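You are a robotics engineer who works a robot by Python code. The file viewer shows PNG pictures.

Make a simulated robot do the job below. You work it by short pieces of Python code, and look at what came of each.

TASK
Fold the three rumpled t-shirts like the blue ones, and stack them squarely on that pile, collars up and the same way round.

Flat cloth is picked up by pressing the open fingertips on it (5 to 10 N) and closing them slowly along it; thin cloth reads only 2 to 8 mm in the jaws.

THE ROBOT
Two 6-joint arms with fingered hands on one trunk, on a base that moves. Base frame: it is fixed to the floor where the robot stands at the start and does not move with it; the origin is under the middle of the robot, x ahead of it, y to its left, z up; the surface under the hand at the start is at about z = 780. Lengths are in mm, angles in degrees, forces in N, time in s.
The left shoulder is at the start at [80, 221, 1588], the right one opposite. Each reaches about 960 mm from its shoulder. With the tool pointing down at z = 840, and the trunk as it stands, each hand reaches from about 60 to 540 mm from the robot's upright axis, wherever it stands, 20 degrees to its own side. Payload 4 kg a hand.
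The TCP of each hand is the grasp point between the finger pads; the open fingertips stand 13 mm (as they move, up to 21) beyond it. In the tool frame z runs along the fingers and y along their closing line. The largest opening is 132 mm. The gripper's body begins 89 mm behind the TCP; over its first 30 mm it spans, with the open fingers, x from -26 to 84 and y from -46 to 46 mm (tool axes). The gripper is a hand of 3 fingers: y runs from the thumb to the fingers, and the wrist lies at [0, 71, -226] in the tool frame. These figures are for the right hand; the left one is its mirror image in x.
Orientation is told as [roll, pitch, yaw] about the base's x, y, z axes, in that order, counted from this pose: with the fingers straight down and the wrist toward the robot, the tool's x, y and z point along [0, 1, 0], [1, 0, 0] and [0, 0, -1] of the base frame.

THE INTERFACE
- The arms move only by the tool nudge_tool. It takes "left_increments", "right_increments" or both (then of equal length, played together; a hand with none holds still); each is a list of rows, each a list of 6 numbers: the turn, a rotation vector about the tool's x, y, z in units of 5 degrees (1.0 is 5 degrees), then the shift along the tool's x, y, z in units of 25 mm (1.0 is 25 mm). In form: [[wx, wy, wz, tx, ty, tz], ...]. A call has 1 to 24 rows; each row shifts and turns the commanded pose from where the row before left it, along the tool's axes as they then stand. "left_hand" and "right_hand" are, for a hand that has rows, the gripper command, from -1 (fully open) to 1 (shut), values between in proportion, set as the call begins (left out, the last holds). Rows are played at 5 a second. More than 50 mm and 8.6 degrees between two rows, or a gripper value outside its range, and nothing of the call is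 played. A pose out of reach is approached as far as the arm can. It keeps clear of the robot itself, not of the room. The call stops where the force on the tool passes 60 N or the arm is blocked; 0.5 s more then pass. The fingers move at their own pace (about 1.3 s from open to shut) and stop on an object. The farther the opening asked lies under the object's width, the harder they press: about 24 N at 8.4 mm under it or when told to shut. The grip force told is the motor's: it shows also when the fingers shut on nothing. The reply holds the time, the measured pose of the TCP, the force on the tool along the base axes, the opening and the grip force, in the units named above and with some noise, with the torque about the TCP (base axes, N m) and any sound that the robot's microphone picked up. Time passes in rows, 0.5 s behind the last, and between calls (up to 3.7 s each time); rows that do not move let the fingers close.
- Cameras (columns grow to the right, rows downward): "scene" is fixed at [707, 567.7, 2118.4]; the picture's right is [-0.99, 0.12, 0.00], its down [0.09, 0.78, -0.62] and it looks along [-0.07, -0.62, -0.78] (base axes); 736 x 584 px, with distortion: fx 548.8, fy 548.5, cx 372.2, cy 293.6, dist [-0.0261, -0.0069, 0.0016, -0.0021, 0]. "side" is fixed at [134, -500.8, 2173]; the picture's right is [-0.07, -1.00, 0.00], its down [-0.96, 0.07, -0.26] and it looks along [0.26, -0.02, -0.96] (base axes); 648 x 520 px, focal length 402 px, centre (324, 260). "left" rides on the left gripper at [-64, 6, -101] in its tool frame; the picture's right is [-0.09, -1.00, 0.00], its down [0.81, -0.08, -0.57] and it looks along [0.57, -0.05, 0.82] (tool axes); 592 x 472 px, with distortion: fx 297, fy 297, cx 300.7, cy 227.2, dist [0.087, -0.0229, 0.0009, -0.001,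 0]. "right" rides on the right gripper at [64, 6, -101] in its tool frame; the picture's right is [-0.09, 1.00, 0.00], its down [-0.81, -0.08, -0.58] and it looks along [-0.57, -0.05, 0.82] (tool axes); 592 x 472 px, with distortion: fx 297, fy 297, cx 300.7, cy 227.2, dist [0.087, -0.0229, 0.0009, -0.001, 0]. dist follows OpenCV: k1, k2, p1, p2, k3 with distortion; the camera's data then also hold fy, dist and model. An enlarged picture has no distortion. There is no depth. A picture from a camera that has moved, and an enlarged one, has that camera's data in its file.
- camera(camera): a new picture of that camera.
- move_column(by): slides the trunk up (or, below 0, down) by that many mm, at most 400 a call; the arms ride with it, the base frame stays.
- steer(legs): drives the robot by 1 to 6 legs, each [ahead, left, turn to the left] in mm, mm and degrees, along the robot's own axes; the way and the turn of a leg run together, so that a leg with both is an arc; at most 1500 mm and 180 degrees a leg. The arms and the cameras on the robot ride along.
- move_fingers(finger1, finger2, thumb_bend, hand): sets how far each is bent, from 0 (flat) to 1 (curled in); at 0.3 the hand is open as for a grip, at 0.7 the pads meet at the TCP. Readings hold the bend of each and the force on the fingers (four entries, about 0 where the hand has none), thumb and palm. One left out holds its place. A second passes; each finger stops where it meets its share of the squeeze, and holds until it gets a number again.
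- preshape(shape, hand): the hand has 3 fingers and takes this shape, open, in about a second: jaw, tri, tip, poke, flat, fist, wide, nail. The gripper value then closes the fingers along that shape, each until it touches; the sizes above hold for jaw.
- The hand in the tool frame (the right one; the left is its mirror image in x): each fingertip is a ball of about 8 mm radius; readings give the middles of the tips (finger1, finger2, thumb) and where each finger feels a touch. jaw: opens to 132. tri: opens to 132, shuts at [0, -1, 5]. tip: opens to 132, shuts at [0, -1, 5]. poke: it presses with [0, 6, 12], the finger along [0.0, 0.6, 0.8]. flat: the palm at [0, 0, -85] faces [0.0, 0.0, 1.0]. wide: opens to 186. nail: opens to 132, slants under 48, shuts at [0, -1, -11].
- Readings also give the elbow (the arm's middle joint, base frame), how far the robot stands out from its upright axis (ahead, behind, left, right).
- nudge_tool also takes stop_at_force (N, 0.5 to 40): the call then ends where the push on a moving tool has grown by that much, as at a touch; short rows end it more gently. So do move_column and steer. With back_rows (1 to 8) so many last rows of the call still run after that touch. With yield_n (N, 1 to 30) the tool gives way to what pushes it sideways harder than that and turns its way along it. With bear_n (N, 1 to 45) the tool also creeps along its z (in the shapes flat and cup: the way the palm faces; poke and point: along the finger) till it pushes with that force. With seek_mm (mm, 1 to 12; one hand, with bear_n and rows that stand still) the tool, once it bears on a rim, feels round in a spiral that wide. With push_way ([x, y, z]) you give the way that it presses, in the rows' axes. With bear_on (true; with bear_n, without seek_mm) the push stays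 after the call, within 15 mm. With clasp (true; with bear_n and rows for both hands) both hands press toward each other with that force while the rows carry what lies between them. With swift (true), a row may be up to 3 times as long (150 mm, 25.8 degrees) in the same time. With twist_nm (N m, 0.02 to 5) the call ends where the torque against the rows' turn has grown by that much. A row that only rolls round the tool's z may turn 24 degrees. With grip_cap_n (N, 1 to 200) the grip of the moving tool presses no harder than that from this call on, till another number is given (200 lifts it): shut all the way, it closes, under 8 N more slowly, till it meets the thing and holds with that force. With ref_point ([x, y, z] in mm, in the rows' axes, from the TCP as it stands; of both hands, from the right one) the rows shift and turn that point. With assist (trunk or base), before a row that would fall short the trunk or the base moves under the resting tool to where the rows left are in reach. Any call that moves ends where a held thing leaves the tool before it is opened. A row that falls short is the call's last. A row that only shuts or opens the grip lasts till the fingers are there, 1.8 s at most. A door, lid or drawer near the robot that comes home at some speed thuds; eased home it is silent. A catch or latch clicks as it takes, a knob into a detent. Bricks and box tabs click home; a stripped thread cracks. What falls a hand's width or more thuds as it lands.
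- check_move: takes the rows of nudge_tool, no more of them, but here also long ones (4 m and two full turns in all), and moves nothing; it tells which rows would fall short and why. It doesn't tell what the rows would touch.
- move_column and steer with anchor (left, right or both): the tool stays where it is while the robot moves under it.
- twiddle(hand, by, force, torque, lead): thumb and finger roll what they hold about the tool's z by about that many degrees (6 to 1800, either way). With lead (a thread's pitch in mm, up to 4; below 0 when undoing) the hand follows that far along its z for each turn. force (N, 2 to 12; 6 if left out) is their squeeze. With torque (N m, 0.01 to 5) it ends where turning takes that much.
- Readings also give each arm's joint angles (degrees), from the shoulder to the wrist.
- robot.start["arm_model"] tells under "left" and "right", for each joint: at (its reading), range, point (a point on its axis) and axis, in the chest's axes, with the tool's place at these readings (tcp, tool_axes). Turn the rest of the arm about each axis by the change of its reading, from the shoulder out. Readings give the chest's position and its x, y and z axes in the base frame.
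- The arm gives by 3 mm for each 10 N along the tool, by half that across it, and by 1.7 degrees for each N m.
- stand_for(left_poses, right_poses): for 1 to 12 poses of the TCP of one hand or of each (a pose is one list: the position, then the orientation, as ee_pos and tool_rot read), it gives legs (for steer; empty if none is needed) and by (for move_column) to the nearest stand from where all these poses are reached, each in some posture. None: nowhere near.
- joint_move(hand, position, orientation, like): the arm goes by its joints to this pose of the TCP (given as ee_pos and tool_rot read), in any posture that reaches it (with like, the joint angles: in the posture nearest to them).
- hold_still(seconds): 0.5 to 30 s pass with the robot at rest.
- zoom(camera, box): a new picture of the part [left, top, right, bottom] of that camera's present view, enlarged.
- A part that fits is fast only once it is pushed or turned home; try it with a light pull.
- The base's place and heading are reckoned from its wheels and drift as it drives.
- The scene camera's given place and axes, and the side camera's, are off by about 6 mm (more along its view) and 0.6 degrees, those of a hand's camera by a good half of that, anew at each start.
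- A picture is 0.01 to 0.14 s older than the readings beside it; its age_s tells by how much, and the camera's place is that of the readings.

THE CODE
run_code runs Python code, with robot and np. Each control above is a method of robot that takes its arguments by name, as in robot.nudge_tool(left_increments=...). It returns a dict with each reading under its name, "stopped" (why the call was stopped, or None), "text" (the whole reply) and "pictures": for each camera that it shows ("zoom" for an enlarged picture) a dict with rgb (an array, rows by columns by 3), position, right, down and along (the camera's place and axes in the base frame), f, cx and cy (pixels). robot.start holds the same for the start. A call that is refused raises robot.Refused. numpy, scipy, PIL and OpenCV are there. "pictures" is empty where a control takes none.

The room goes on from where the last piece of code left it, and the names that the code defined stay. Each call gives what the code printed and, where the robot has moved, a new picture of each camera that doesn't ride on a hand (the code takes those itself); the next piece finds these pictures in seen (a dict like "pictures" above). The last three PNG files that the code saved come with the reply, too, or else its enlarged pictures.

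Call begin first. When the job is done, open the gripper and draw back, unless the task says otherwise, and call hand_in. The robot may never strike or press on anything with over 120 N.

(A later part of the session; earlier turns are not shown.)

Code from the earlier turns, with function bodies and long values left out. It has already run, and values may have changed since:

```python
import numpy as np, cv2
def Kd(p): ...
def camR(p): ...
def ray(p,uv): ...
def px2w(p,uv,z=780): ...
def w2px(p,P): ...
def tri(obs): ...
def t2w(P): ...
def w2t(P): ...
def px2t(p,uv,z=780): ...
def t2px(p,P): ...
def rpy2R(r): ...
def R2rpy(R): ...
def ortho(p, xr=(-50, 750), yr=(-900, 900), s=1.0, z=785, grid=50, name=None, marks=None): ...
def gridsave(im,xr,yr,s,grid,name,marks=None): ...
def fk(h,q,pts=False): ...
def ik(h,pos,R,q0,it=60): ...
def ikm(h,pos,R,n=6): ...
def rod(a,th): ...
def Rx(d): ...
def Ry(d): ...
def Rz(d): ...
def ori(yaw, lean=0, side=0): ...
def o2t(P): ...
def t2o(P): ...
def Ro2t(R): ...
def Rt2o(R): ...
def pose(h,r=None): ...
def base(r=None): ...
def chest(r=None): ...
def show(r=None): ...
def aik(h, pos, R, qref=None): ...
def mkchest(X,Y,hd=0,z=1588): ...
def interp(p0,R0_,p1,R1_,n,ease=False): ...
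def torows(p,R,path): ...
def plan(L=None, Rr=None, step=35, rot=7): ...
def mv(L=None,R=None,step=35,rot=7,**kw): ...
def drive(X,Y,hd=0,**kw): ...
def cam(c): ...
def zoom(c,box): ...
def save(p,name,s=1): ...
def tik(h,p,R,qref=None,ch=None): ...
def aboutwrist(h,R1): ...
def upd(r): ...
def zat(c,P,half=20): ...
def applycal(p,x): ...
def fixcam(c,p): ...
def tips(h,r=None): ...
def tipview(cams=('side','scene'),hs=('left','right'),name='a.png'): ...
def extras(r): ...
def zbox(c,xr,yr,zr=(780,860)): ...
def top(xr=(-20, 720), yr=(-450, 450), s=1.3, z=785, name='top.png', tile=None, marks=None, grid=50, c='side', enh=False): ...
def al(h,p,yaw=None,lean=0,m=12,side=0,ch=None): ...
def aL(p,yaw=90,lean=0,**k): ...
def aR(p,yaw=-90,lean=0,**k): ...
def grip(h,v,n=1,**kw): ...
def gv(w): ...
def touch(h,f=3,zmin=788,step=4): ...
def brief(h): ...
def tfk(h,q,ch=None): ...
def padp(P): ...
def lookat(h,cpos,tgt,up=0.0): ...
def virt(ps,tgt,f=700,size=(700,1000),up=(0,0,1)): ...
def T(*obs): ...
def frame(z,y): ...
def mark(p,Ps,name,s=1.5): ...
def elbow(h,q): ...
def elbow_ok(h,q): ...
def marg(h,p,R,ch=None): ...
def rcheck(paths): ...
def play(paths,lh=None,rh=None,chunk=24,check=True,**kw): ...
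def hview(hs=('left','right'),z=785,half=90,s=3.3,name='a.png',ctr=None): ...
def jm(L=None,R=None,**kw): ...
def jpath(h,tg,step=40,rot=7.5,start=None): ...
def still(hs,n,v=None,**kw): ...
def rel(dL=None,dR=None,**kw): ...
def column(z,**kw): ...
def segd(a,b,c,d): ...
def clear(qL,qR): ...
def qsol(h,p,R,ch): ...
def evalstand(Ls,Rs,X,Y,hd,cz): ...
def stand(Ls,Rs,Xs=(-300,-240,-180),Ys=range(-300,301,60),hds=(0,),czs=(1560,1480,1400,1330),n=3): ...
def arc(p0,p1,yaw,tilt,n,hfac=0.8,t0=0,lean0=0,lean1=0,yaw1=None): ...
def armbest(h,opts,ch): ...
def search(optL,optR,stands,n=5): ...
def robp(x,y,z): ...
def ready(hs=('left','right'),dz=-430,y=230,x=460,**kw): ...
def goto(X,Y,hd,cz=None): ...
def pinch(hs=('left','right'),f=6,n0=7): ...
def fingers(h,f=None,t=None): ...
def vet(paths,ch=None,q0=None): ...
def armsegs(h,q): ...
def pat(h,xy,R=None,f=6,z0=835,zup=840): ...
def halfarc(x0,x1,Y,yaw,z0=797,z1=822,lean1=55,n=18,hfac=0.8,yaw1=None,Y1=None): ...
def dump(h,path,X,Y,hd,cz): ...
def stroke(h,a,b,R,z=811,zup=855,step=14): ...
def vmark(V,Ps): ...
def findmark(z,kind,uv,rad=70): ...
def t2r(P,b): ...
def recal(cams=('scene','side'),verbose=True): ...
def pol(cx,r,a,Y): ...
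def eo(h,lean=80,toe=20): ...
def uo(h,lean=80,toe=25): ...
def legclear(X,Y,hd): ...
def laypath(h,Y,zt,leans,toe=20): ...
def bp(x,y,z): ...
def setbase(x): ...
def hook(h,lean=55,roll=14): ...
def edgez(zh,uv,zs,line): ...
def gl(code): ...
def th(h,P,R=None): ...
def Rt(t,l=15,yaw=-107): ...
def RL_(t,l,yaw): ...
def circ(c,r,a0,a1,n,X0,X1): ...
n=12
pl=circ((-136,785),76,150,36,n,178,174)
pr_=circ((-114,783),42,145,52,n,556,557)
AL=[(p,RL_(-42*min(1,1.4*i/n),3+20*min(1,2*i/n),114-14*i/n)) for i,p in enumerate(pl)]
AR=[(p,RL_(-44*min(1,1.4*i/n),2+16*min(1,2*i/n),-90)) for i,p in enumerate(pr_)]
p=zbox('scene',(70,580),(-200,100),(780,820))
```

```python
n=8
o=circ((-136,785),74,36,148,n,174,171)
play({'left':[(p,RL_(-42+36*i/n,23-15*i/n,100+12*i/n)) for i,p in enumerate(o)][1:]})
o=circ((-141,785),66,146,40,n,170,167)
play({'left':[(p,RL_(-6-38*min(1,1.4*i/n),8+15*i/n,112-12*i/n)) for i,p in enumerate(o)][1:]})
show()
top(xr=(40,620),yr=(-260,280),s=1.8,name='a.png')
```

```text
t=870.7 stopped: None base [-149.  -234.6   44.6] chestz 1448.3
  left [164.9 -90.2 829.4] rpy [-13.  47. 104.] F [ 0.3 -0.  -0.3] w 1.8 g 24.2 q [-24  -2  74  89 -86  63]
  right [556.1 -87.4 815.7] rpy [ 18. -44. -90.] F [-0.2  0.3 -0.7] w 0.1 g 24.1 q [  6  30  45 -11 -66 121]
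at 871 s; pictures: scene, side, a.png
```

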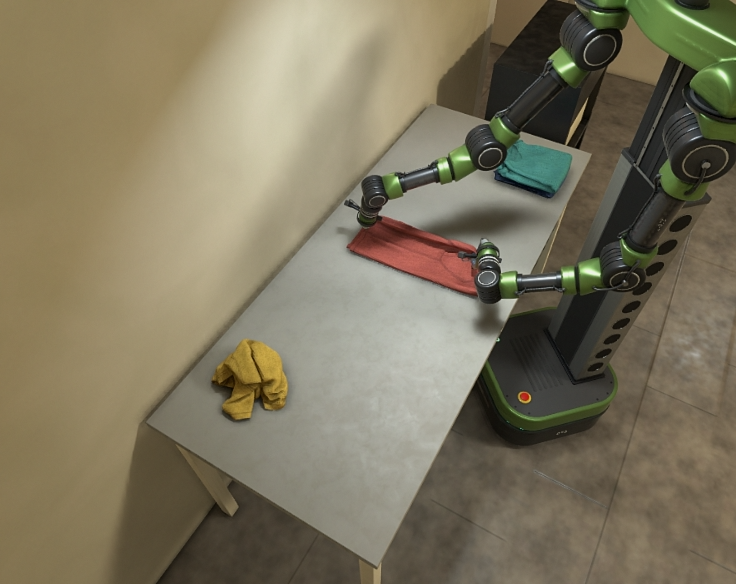

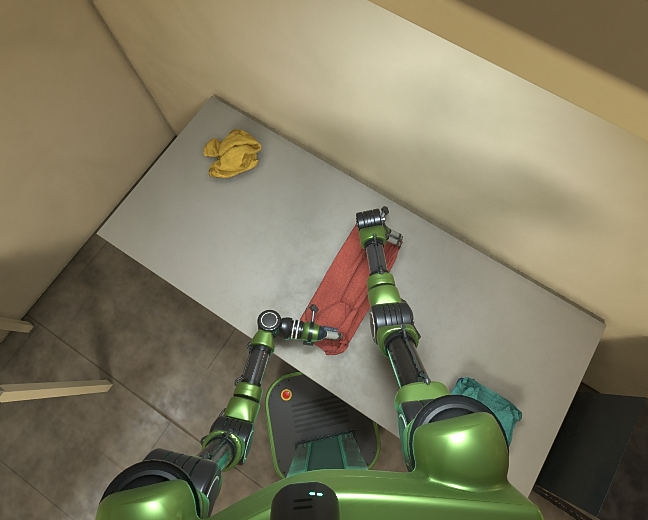

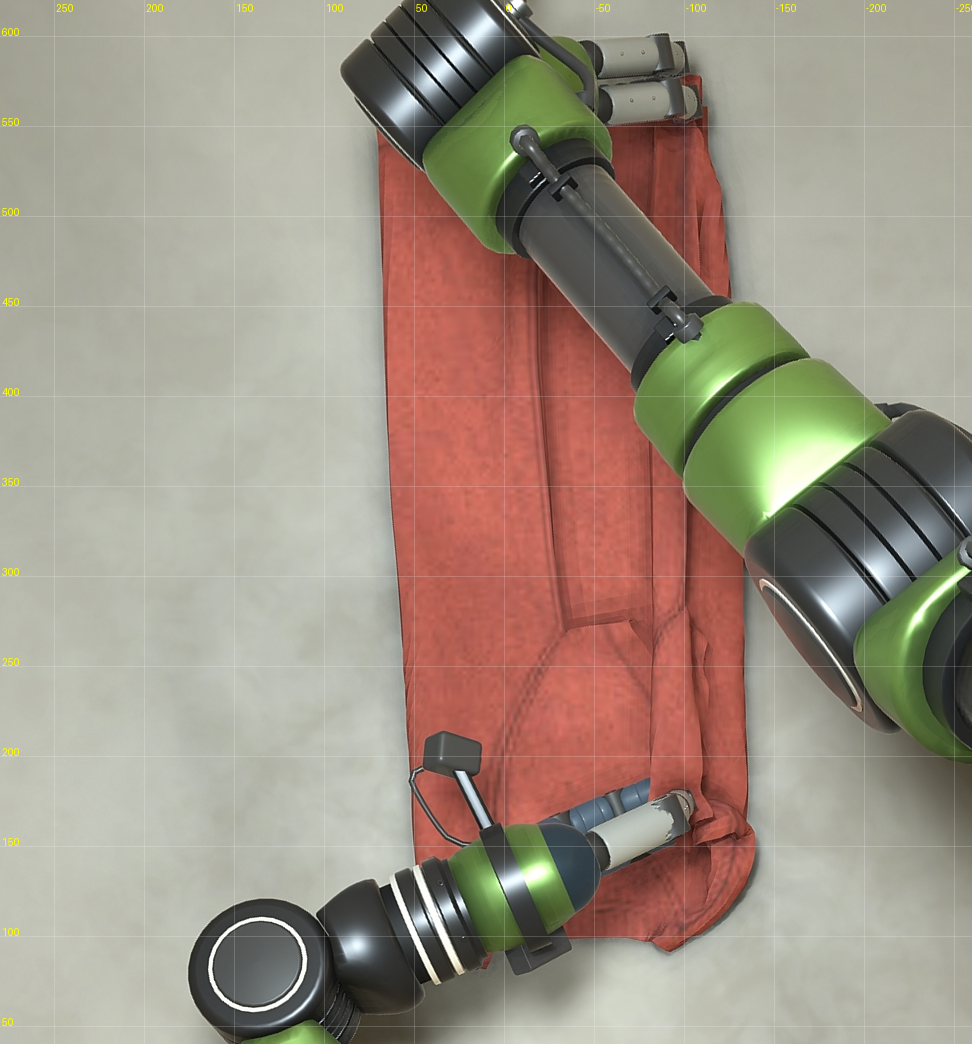

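```python
rel(dL=(2,10,-7),dR=(0,6,-3))
grip(['left','right'],gv(30),n=3)
rel(dL=(0,28,40),dR=(0,28,40))
mv(L=[((120,120,920),ori(115,15))],R=[((470,-220,920),ori(-80,20))])
show()
top(xr=(40,620),yr=(-260,280),s=1.8,name='a.png')
p=zbox('scene',(70,580),(-150,80),(780,820)); save(p,'b.png',1.6)
```

```text
t=876.5 stopped: None base [-149.  -234.6   44.6] chestz 1446.8
  left [121.5 117.7 919.7] rpy [-14.   6. 114.] F [ 0.4  0.5 -0.5] w 30.3 g 0.1 q [ -9  -4 111  49 -98  86]
  right [ 470.4 -221.5  920.6] rpy [ 20.  -4. -80.] F [-0.5  0.3  0.1] w 31.1 g 0.0 q [ 38  -4 112  38 -90  86]
at 877 s; pictures: scene, side, a.png, b.png
```

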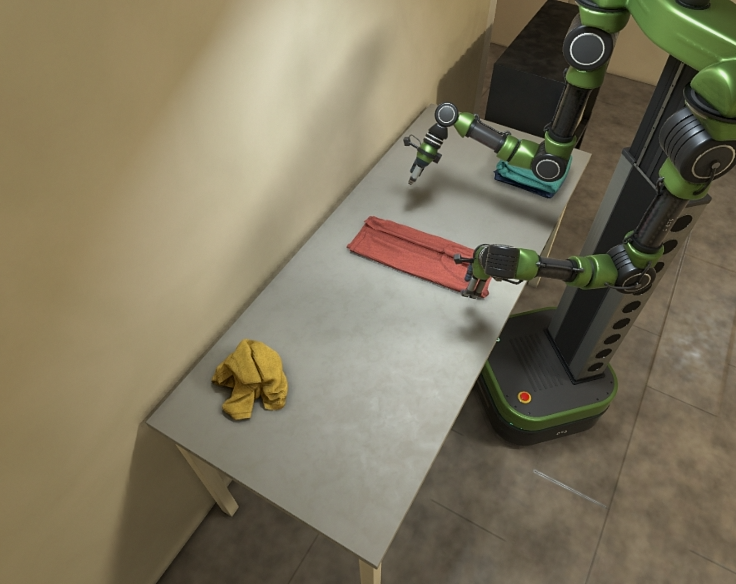

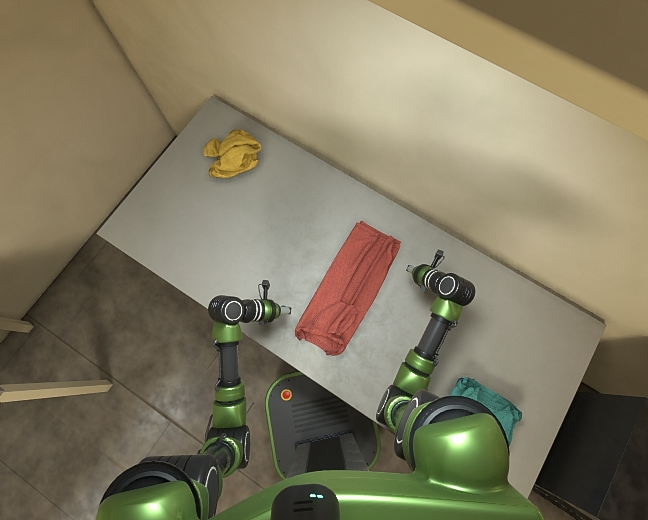

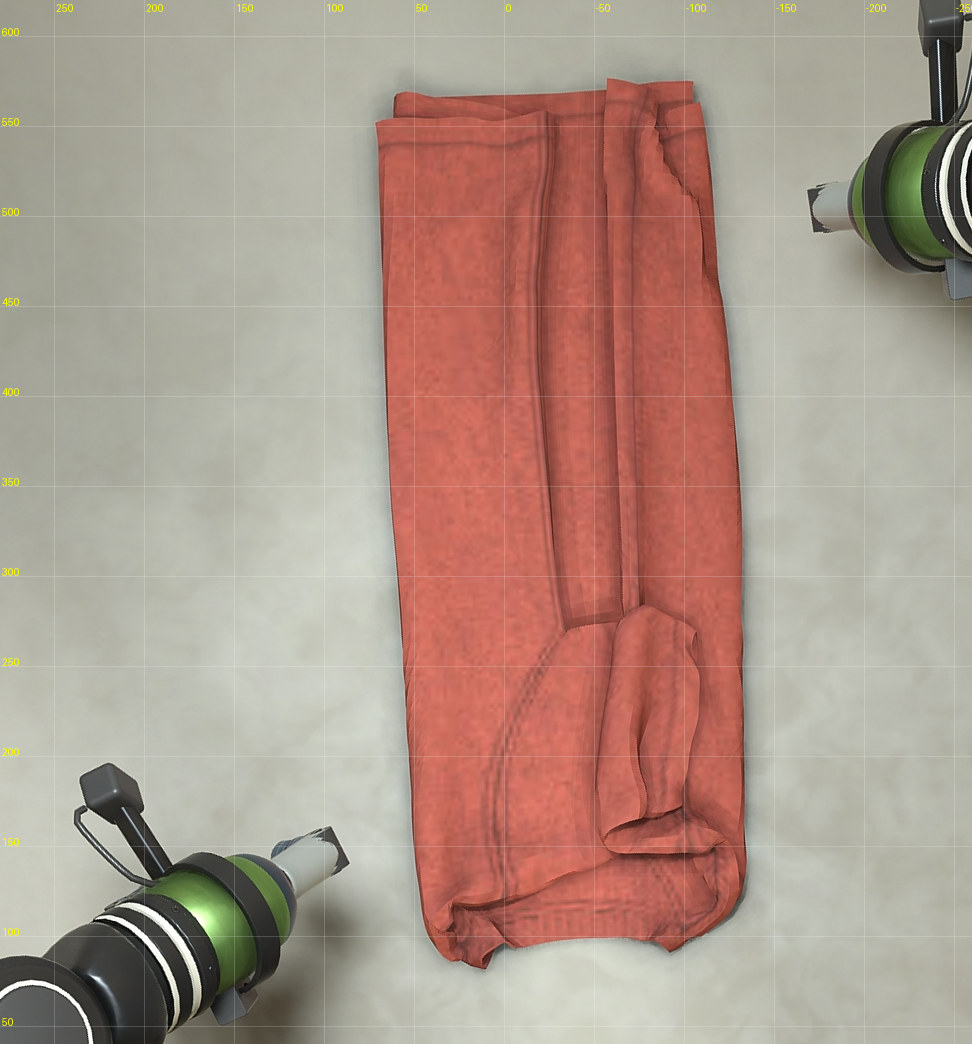

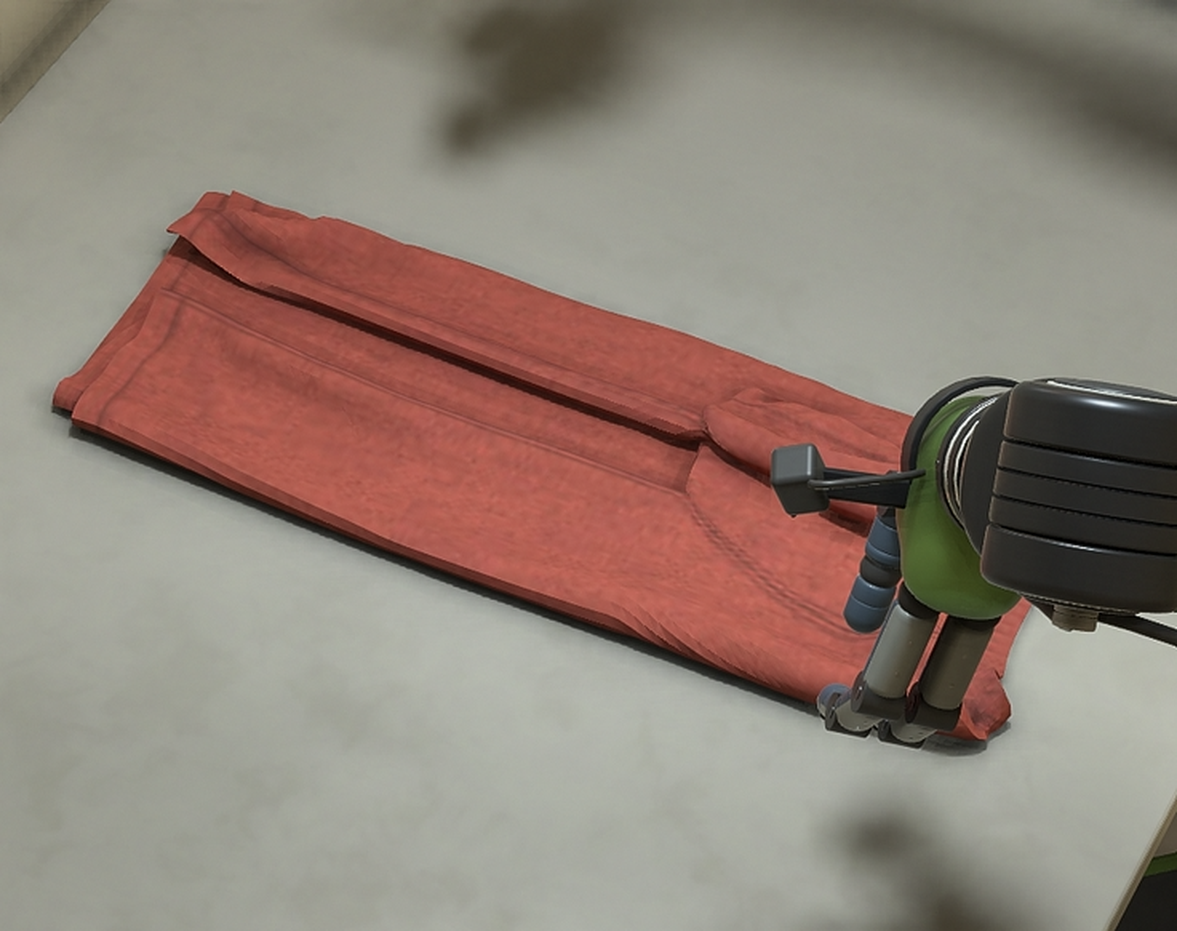

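```python
RB=ori(92,2,15)
print(evalstand([((200,-120,808),RB),((200,30,806),RB)],[],*base()[:3],1448))
mv(R=[((480,-300,930),ori(-70,20))])
jm(L=((195,-120,865),RB),lh=1)
print((tips('left')-pose('left')[0]).round(1))
stroke('left',(195,-120),(195,30),RB,z=807,zup=865)
show()
mv(L=[((120,140,920),ori(115,15))])
top(xr=(60,340),yr=(-170,100),s=3,name='a.png')
```

```text
(np.float64(24.959414144598583), 999)
[[ 12.5   4.2  -2.5]
 [-12.4   2.3  -4.9]
 [  0.4  -0.7  -2.4]]
t=885.9 stopped: None base [-149.  -234.6   44.6] chestz 1447.4
  left [194.8  45.9 831.1] rpy [ -3. -15.  93.] F [ 0.2  0.1 -0.6] w 0.0 g 24.0 q [-35   9  85  26 -95  84]
  right [ 480.2 -300.3  931.3] rpy [ 19.  -7. -71.] F [0.  0.6 0.4] w 31.1 g 0.1 q [  50   -1  111   39 -106   70]
at 890 s; pictures: scene, side, a.png
```

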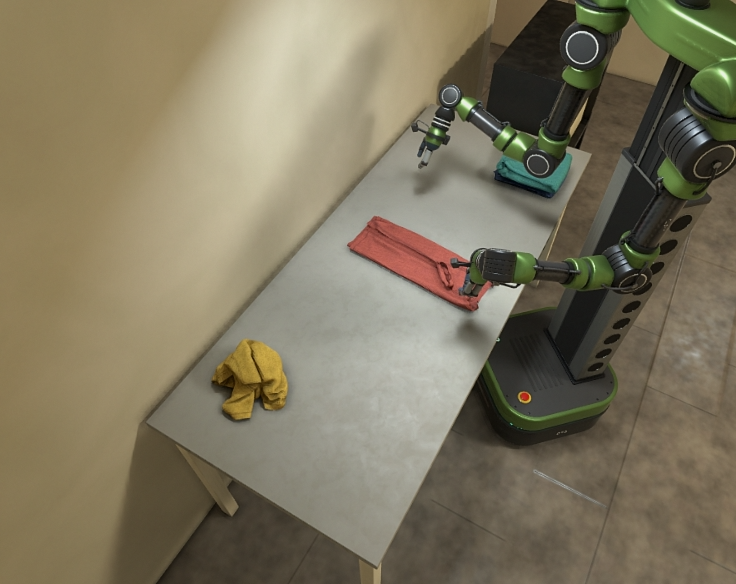

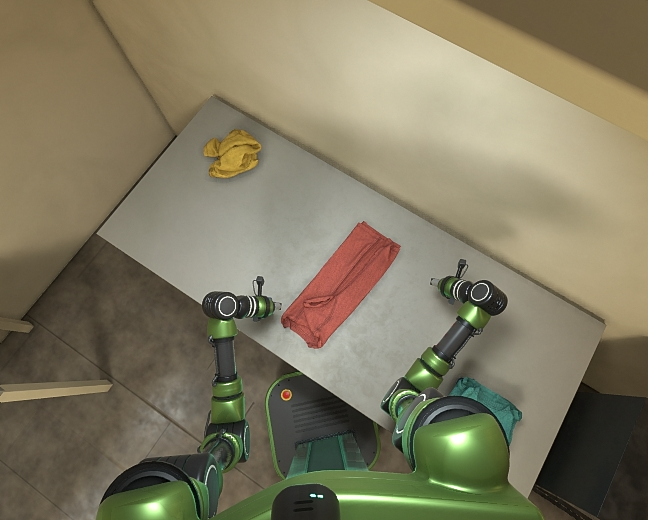

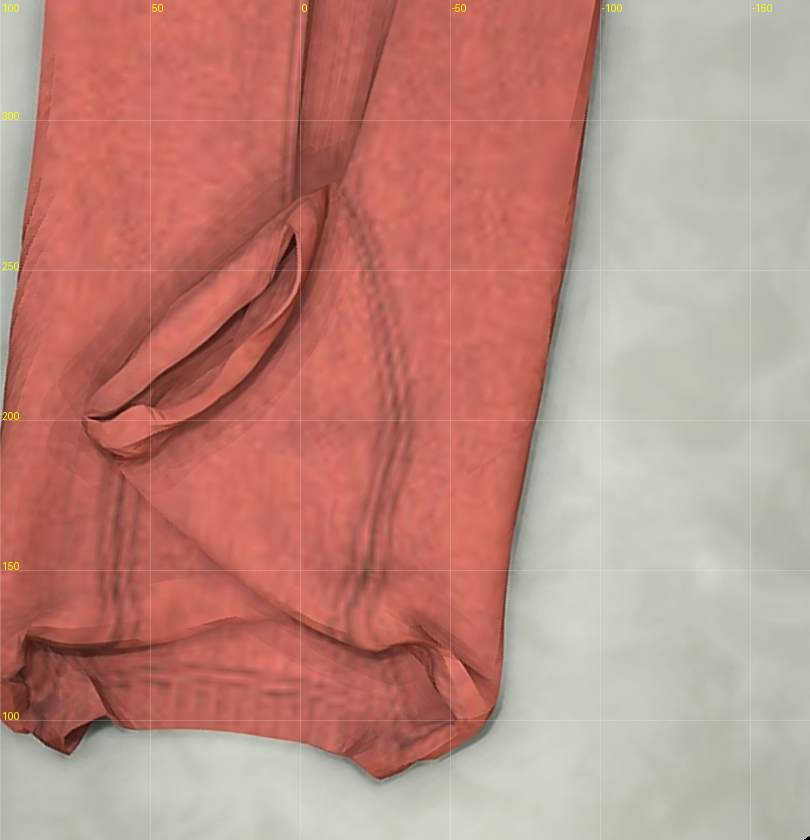

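```python
top(xr=(40,620),yr=(-200,200),s=1.8,name='a.png')
p=cam('left'); save(p,'b.png',1.3)
```

```text
at 895 s; pictures: a.png, b.png
```

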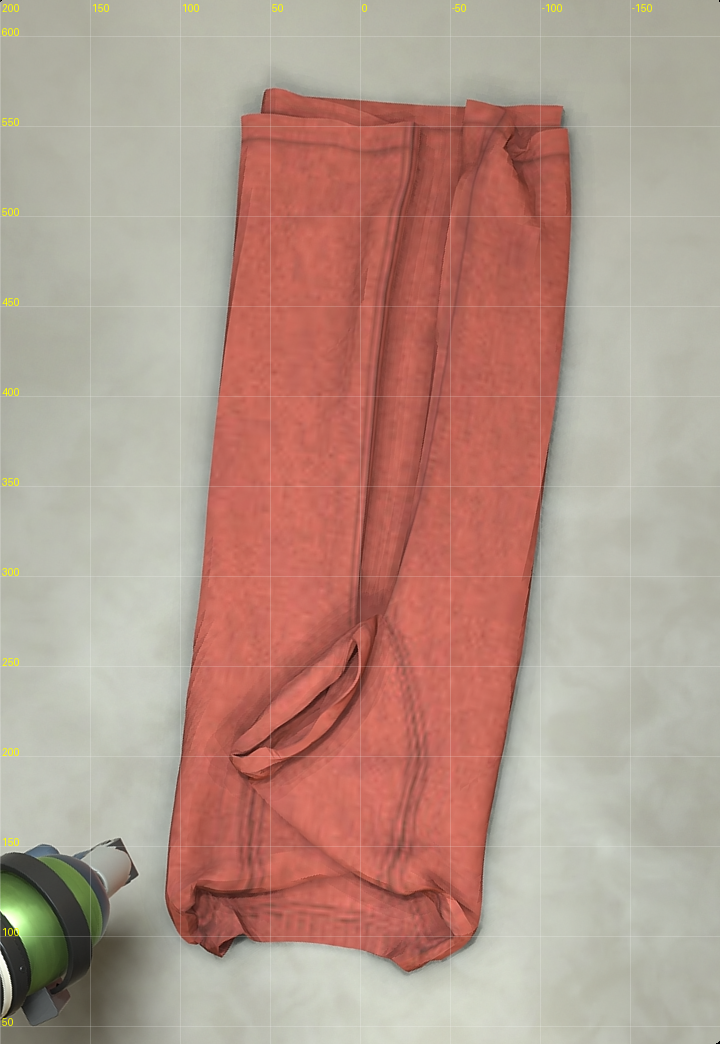

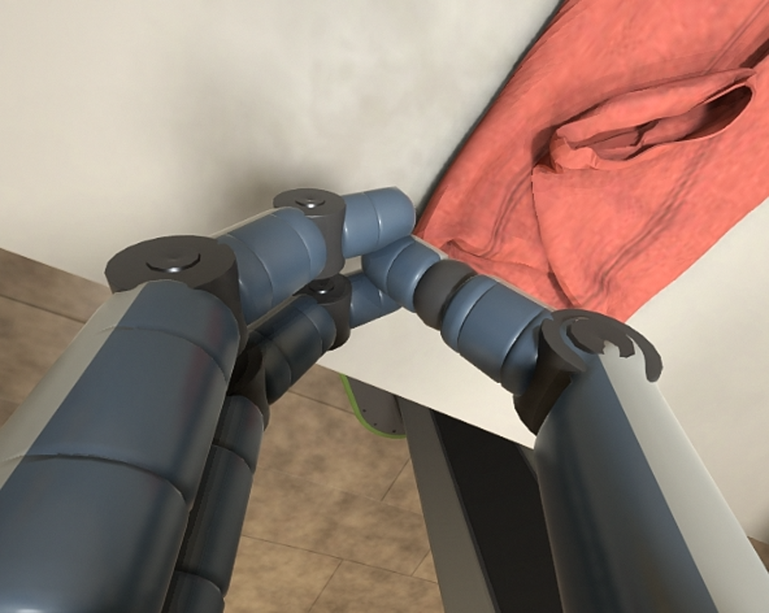

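```python
def hold(h,xy,R,f=8,z0=850):
    k='L' if h=='left' else 'R'
    jm(**{k:((xy[0],xy[1],z0),R),k.lower()+'h':1})
    mv(**{k:[((xy[0],xy[1],815),R)]})
    touch(h,3,zmin=790)
    still([h],5,bear_n=f,bear_on=True); brief(h)
for R_ in (ori(-70,0,25),ori(-60,10,25),ori(-70,15,15)):
    print(evalstand([((205,5,812),RB),((215,95,810),RB)],[((350,-70,802),R_)]*2,*base()[:3],1448))
```

```text
(np.float64(22.42814213255238), np.float64(72.3086784732381))
(np.float64(22.42814213255238), np.float64(62.8368208684243))
(np.float64(22.42814213255238), np.float64(41.71212753101091))
at 895 s; pictures: none, as the robot has not moved
```

```python
hold('right',(350,-70),ori(-70,0,25))
jm(L=((200,5,865),RB))
stroke('left',(203,5),(215,100),RB,z=811,zup=865)
show()
mv(L=[((130,170,920),ori(115,15))])
top(xr=(60,340),yr=(-120,150),s=3,name='a.png')
```

```text
EXTRA {'right_still pressing with': 8}
    right t 904.1 [350.2 -69.6 794.4] F [ 0.9 -0.5  6.9] w 0.0 g 23.7 [0.0, 0.0, 0.0, 0.0, 0.0, 0.1]
  EXTRA {'right_still pressing with': 8}
  EXTRA {'right_still pressing with': 8}
  EXTRA {'right_still pressing with': 8}
t=910.7 stopped: None base [-149.  -234.6   44.6] chestz 1447.4
  left [216.8 108.7 837.1] rpy [ -3. -15.  93.] F [-0.1  0.9  0.4] w 0.0 g 23.9 q [-28  14  78  25 -96  77]
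  right [351.6 -69.1 794.6] rpy [  9.  24. -68.] F [ 0.7 -1.4  7.8] w 0.0 g 23.9 q [ 26  -5  85  65 -82  73]
  EXTRA {'right_still pressing with': 8}
at 916 s; pictures: scene, side, a.png
```

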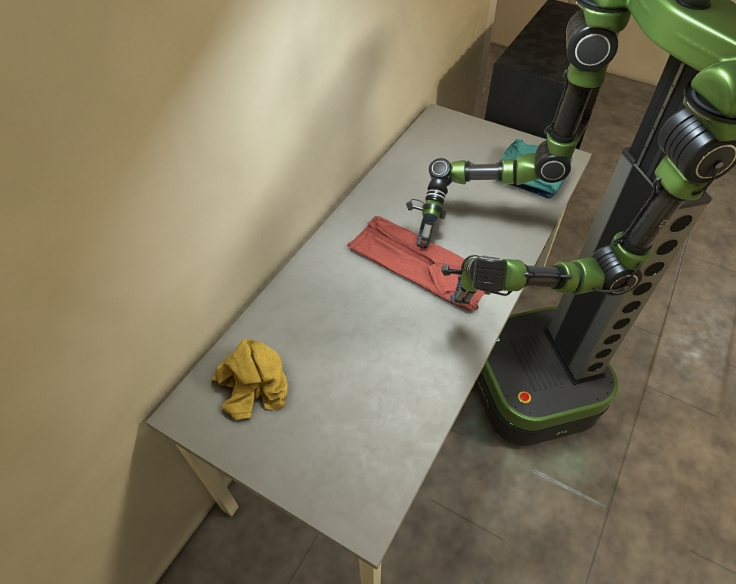

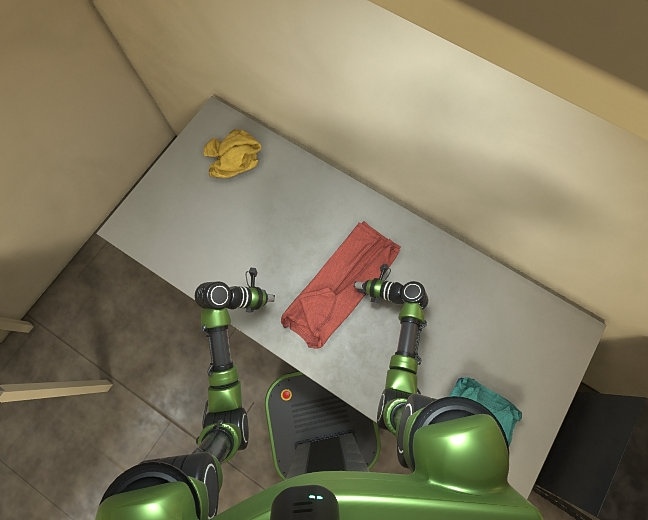

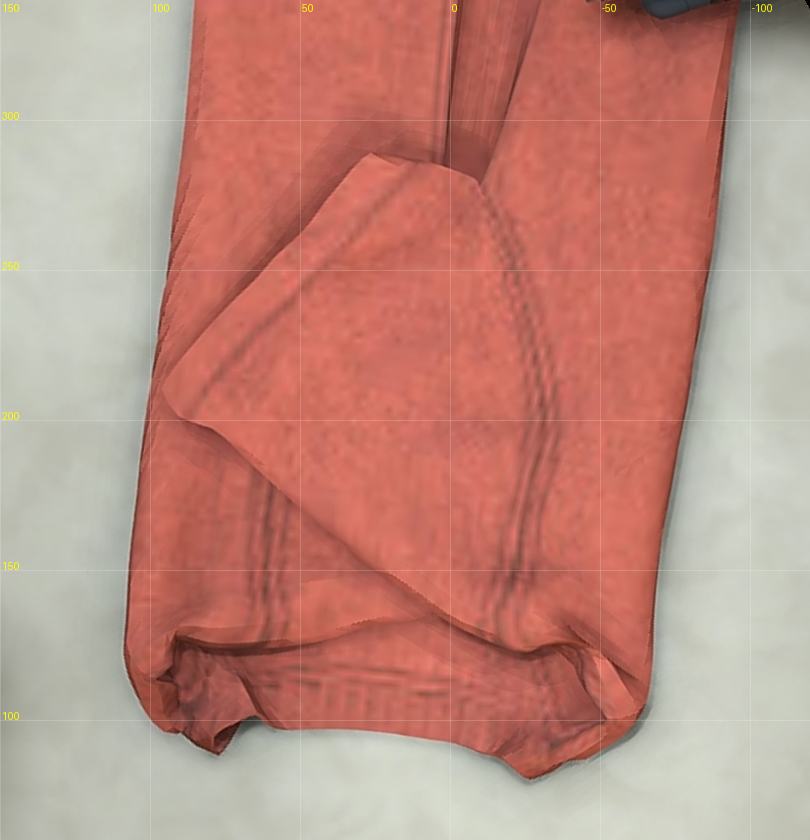

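```python
rel(dR=(0,-10,60))
H=Rz(45)
mv(L=[((100,200,950),H@ori(90,25))],R=[((400,-130,950),H@ori(-90,25))],lh=gv(36),rh=gv(36))
goto(-280,50,-6)
recal()
show()
top(xr=(40,620),yr=(-200,200),s=1.8,name='a.png',grid=25)
```

```text
recal ['red', 'led'] [-3.14 -3.99  0.14]
t=926.2 stopped: None base [-286.9   53.4   -6. ] chestz 1446.5
  left [205.4 129.4 950.7] rpy [-25.   0.  84.] F [0.  0.1 0.5] w 35.9 g 0.0 q [ -4 -10 120  39 -84  90]
  right [ 138.3 -312.5  949.7] rpy [ 25.   0. -96.] F [-0.1  0.2 -0.3] w 36.0 g 0.0 q [  30   -6  117   49 -107   67]
at 926 s; pictures: scene, side, a.png
```

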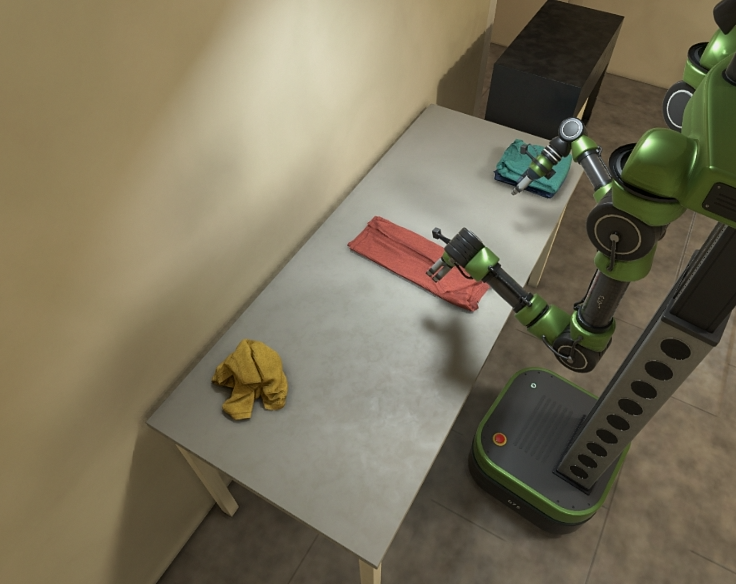

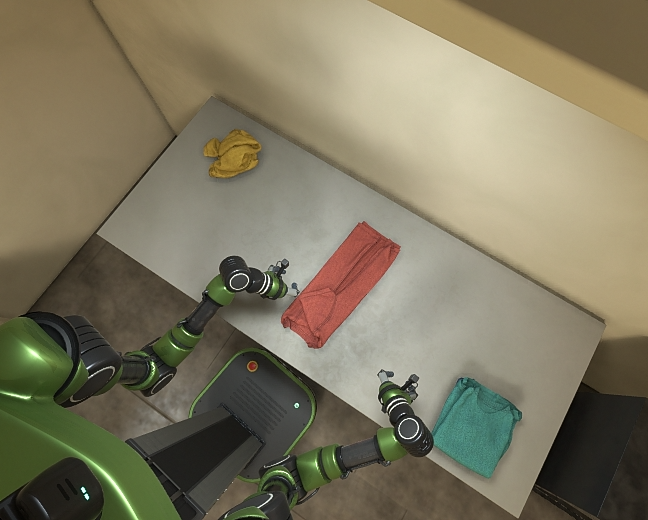

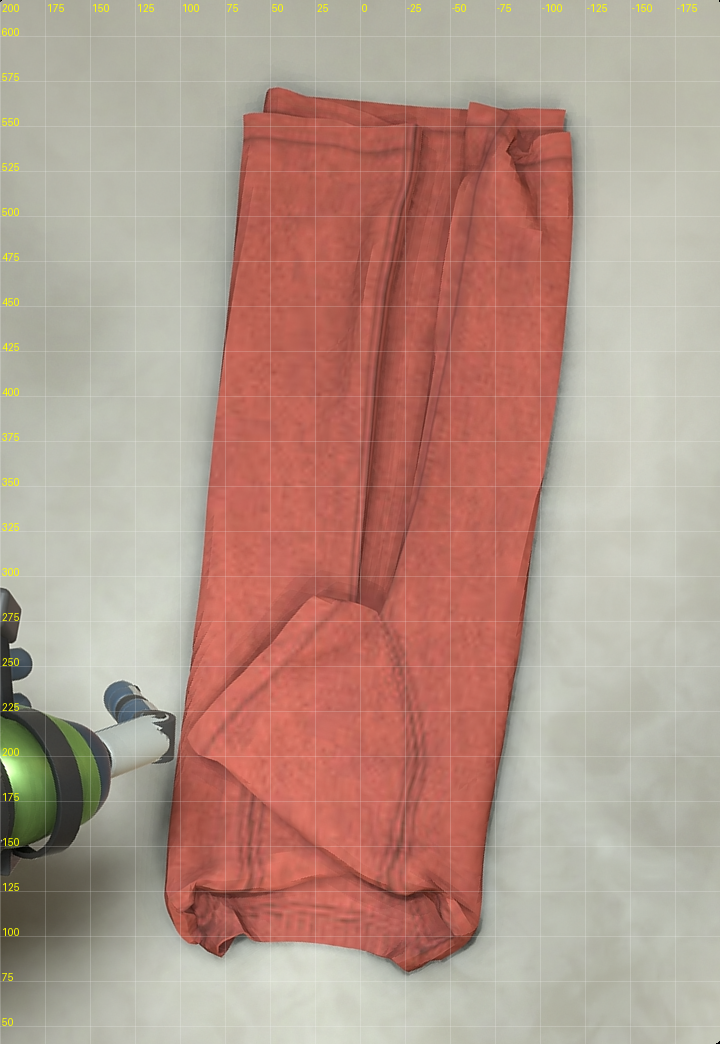

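```python
ANG=-6.5; SO=np.array([85,25,0.]); HS=Rz(ANG)
def SF(s,t,z): return SO+HS@np.array([s,t,0.])+np.array([0,0,z])
def SFi(P): return HS.T@(np.array(P,float)-SO)
print(SFi((535,42,0)).round(),SFi((530,-92,0)).round())
b1=SF(-250,0,0); b2=SF(-395,0,0)
gL=(535,42); gR=(528,-92)
print(evalstand([((*gL,797),HS@ori(140))],[((*gR,797),HS@ori(-140))],b1[0],b1[1],ANG,1360))
mv(L=[((300,130,950),None)],R=[((270,-180,950),None)])
goto(b1[0],b1[1],ANG)
column(1360)
recal()
jm(L=((*gL,850),HS@ori(140)),R=((*gR,850),HS@ori(-140)),lh=gv(30),rh=gv(30))
mv(L=[((*gL,830),None)],R=[((*gR,830),None)])
show()
tipview(name='c.png')
hview(z=792,half=70,s=4,name='a.png')
```

```text
[445.  68.   0.] [455. -66.   0.]
(np.float64(27.646641350918742), np.float64(50.150719724064686))
recal ['red', 'led'] [3.97 1.02 0.32]
t=935.5 stopped: None base [-162.5   51.    -5.9] chestz 1359.8
  left [534.3  43.1 829.3] rpy [  0.  -0. 133.] F [-0.4  0.4  0.1] w 29.0 g 0.1 q [-12  31  66  21 -62 146]
  right [529.5 -92.8 830.4] rpy [   0.   -0. -146.] F [0.2 0.2 0.2] w 29.6 g 0.1 q [-10  31  65  21 -61 147]
at 936 s; pictures: scene, side, c.png, a.png
```

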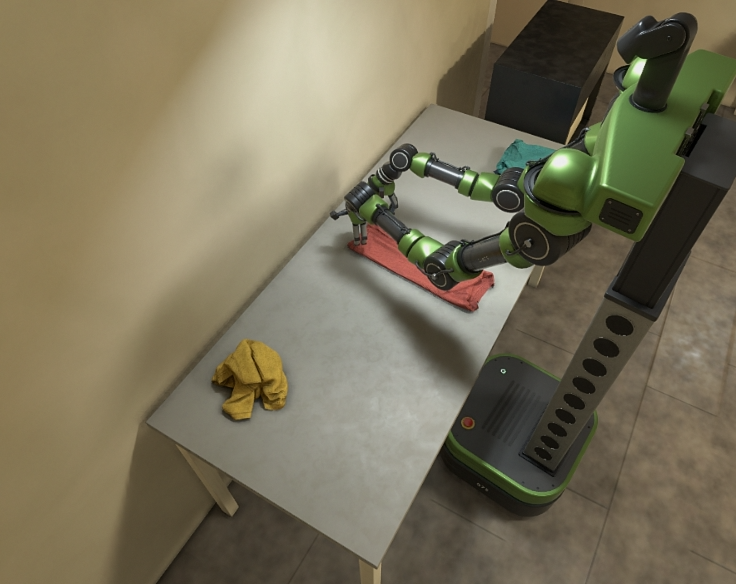

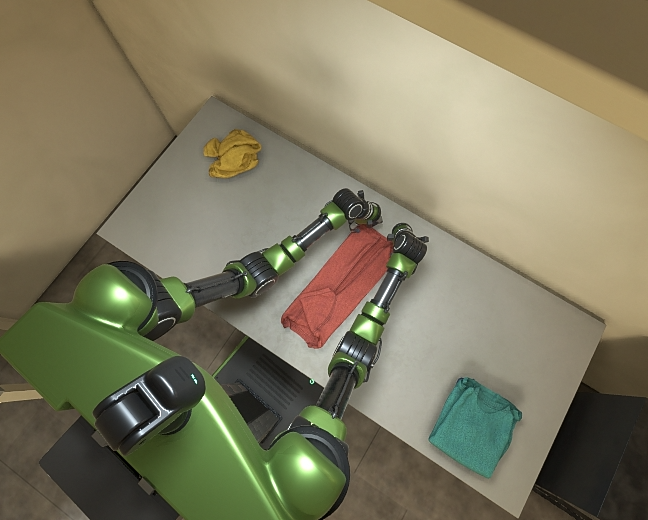

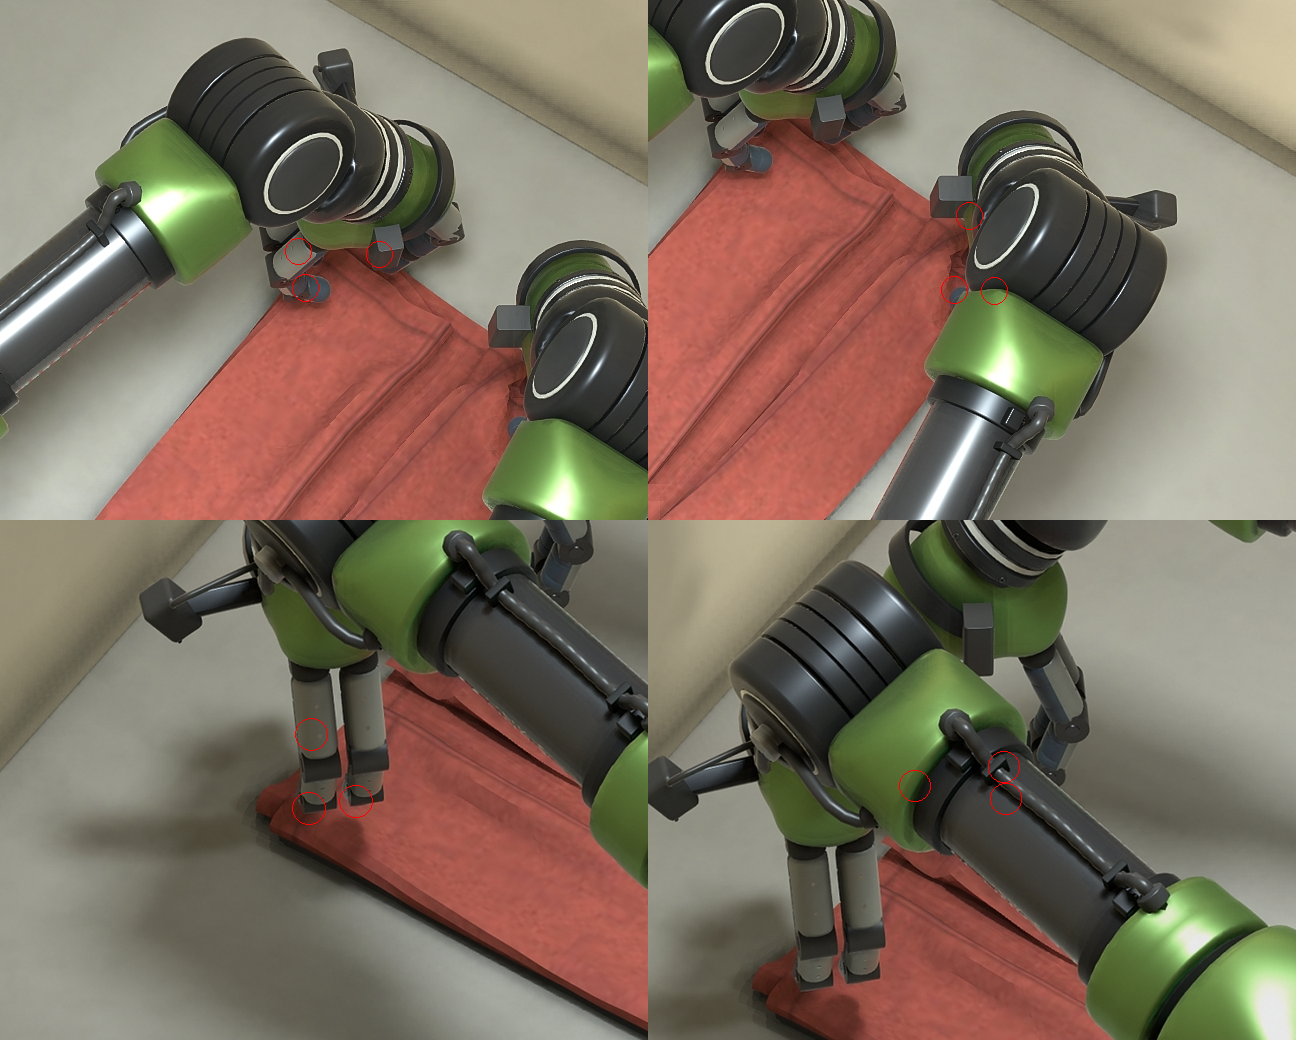

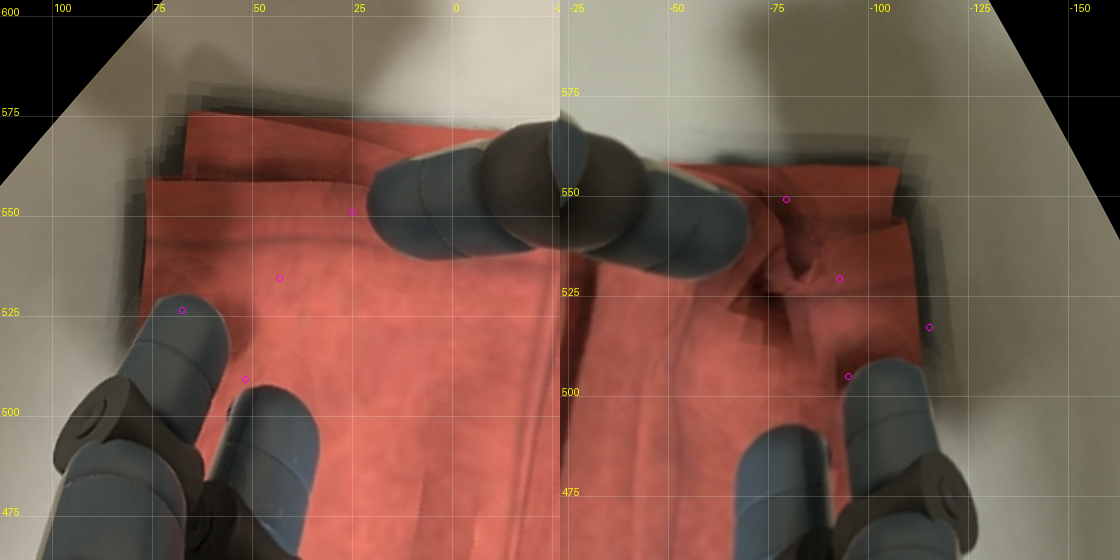

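```python
b=base(); setbase((b[0],b[1],b[2]-0.55))
mv(L=[((538,43,806),HS@ori(138))],R=[((530,-93,806),HS@ori(-138))],step=12)
pinch(f=7)
still(['left','right'],2)
pl=pose('left')[0]; pr_=pose('right')[0]
mv(L=[(pl+HS@np.array([-8,4,45]),None)],R=[(pr_+HS@np.array([-8,-4,45]),None)],step=15)
show()
p=zbox('scene',(480,590),(-120,80),(780,850)); save(p,'b.png',1.5)
a=cam('left'); b=cam('right'); save(np.hstack([a['rgb'],b['rgb']]),'a.png',1.2)
```

```text
left t 939.0 [538.3  41.  797.8] F [-0.1  1.5  6.4] w 29.9 g 0.1 [0.0, 0.0, 0.1, 0.0, 0.0, 0.0]
    right t 939.0 [530.  -93.6 796.4] F [-0.9 -1.   8.4] w 31.0 g 0.2 [0.0, 0.0, 0.1, 0.0, 0.0, 0.0]
    left t 941.1 [538.5  41.1 796.7] F [-0.4 -0.7  5.7] w 0.0 g 24.6 [0.0, 0.1, 0.0, 0.1, 0.0, 0.0]
    right t 941.1 [531.1 -92.3 798. ] F [-2.3  0.6 10. ] w 0.0 g 11.7 [0.0, 0.0, 0.0, 0.0, 0.0, 0.0]
t=943.4 stopped: None base [-162.5   51.    -6.5] chestz 1359.1
  left [529.8  47.5 839. ] rpy [  0.   0. 132.] F [-0.7  0.1  0.5] w 0.0 g 24.5 q [-10  30  69  22 -65 145]
  right [520.6 -95.3 838.6] rpy [  -0.    0. -144.] F [ 0.3 -0.2 -0.1] w 0.0 g 24.2 q [-10  31  68  22 -64 145]
at 945 s; pictures: scene, side, b.png, a.png
```

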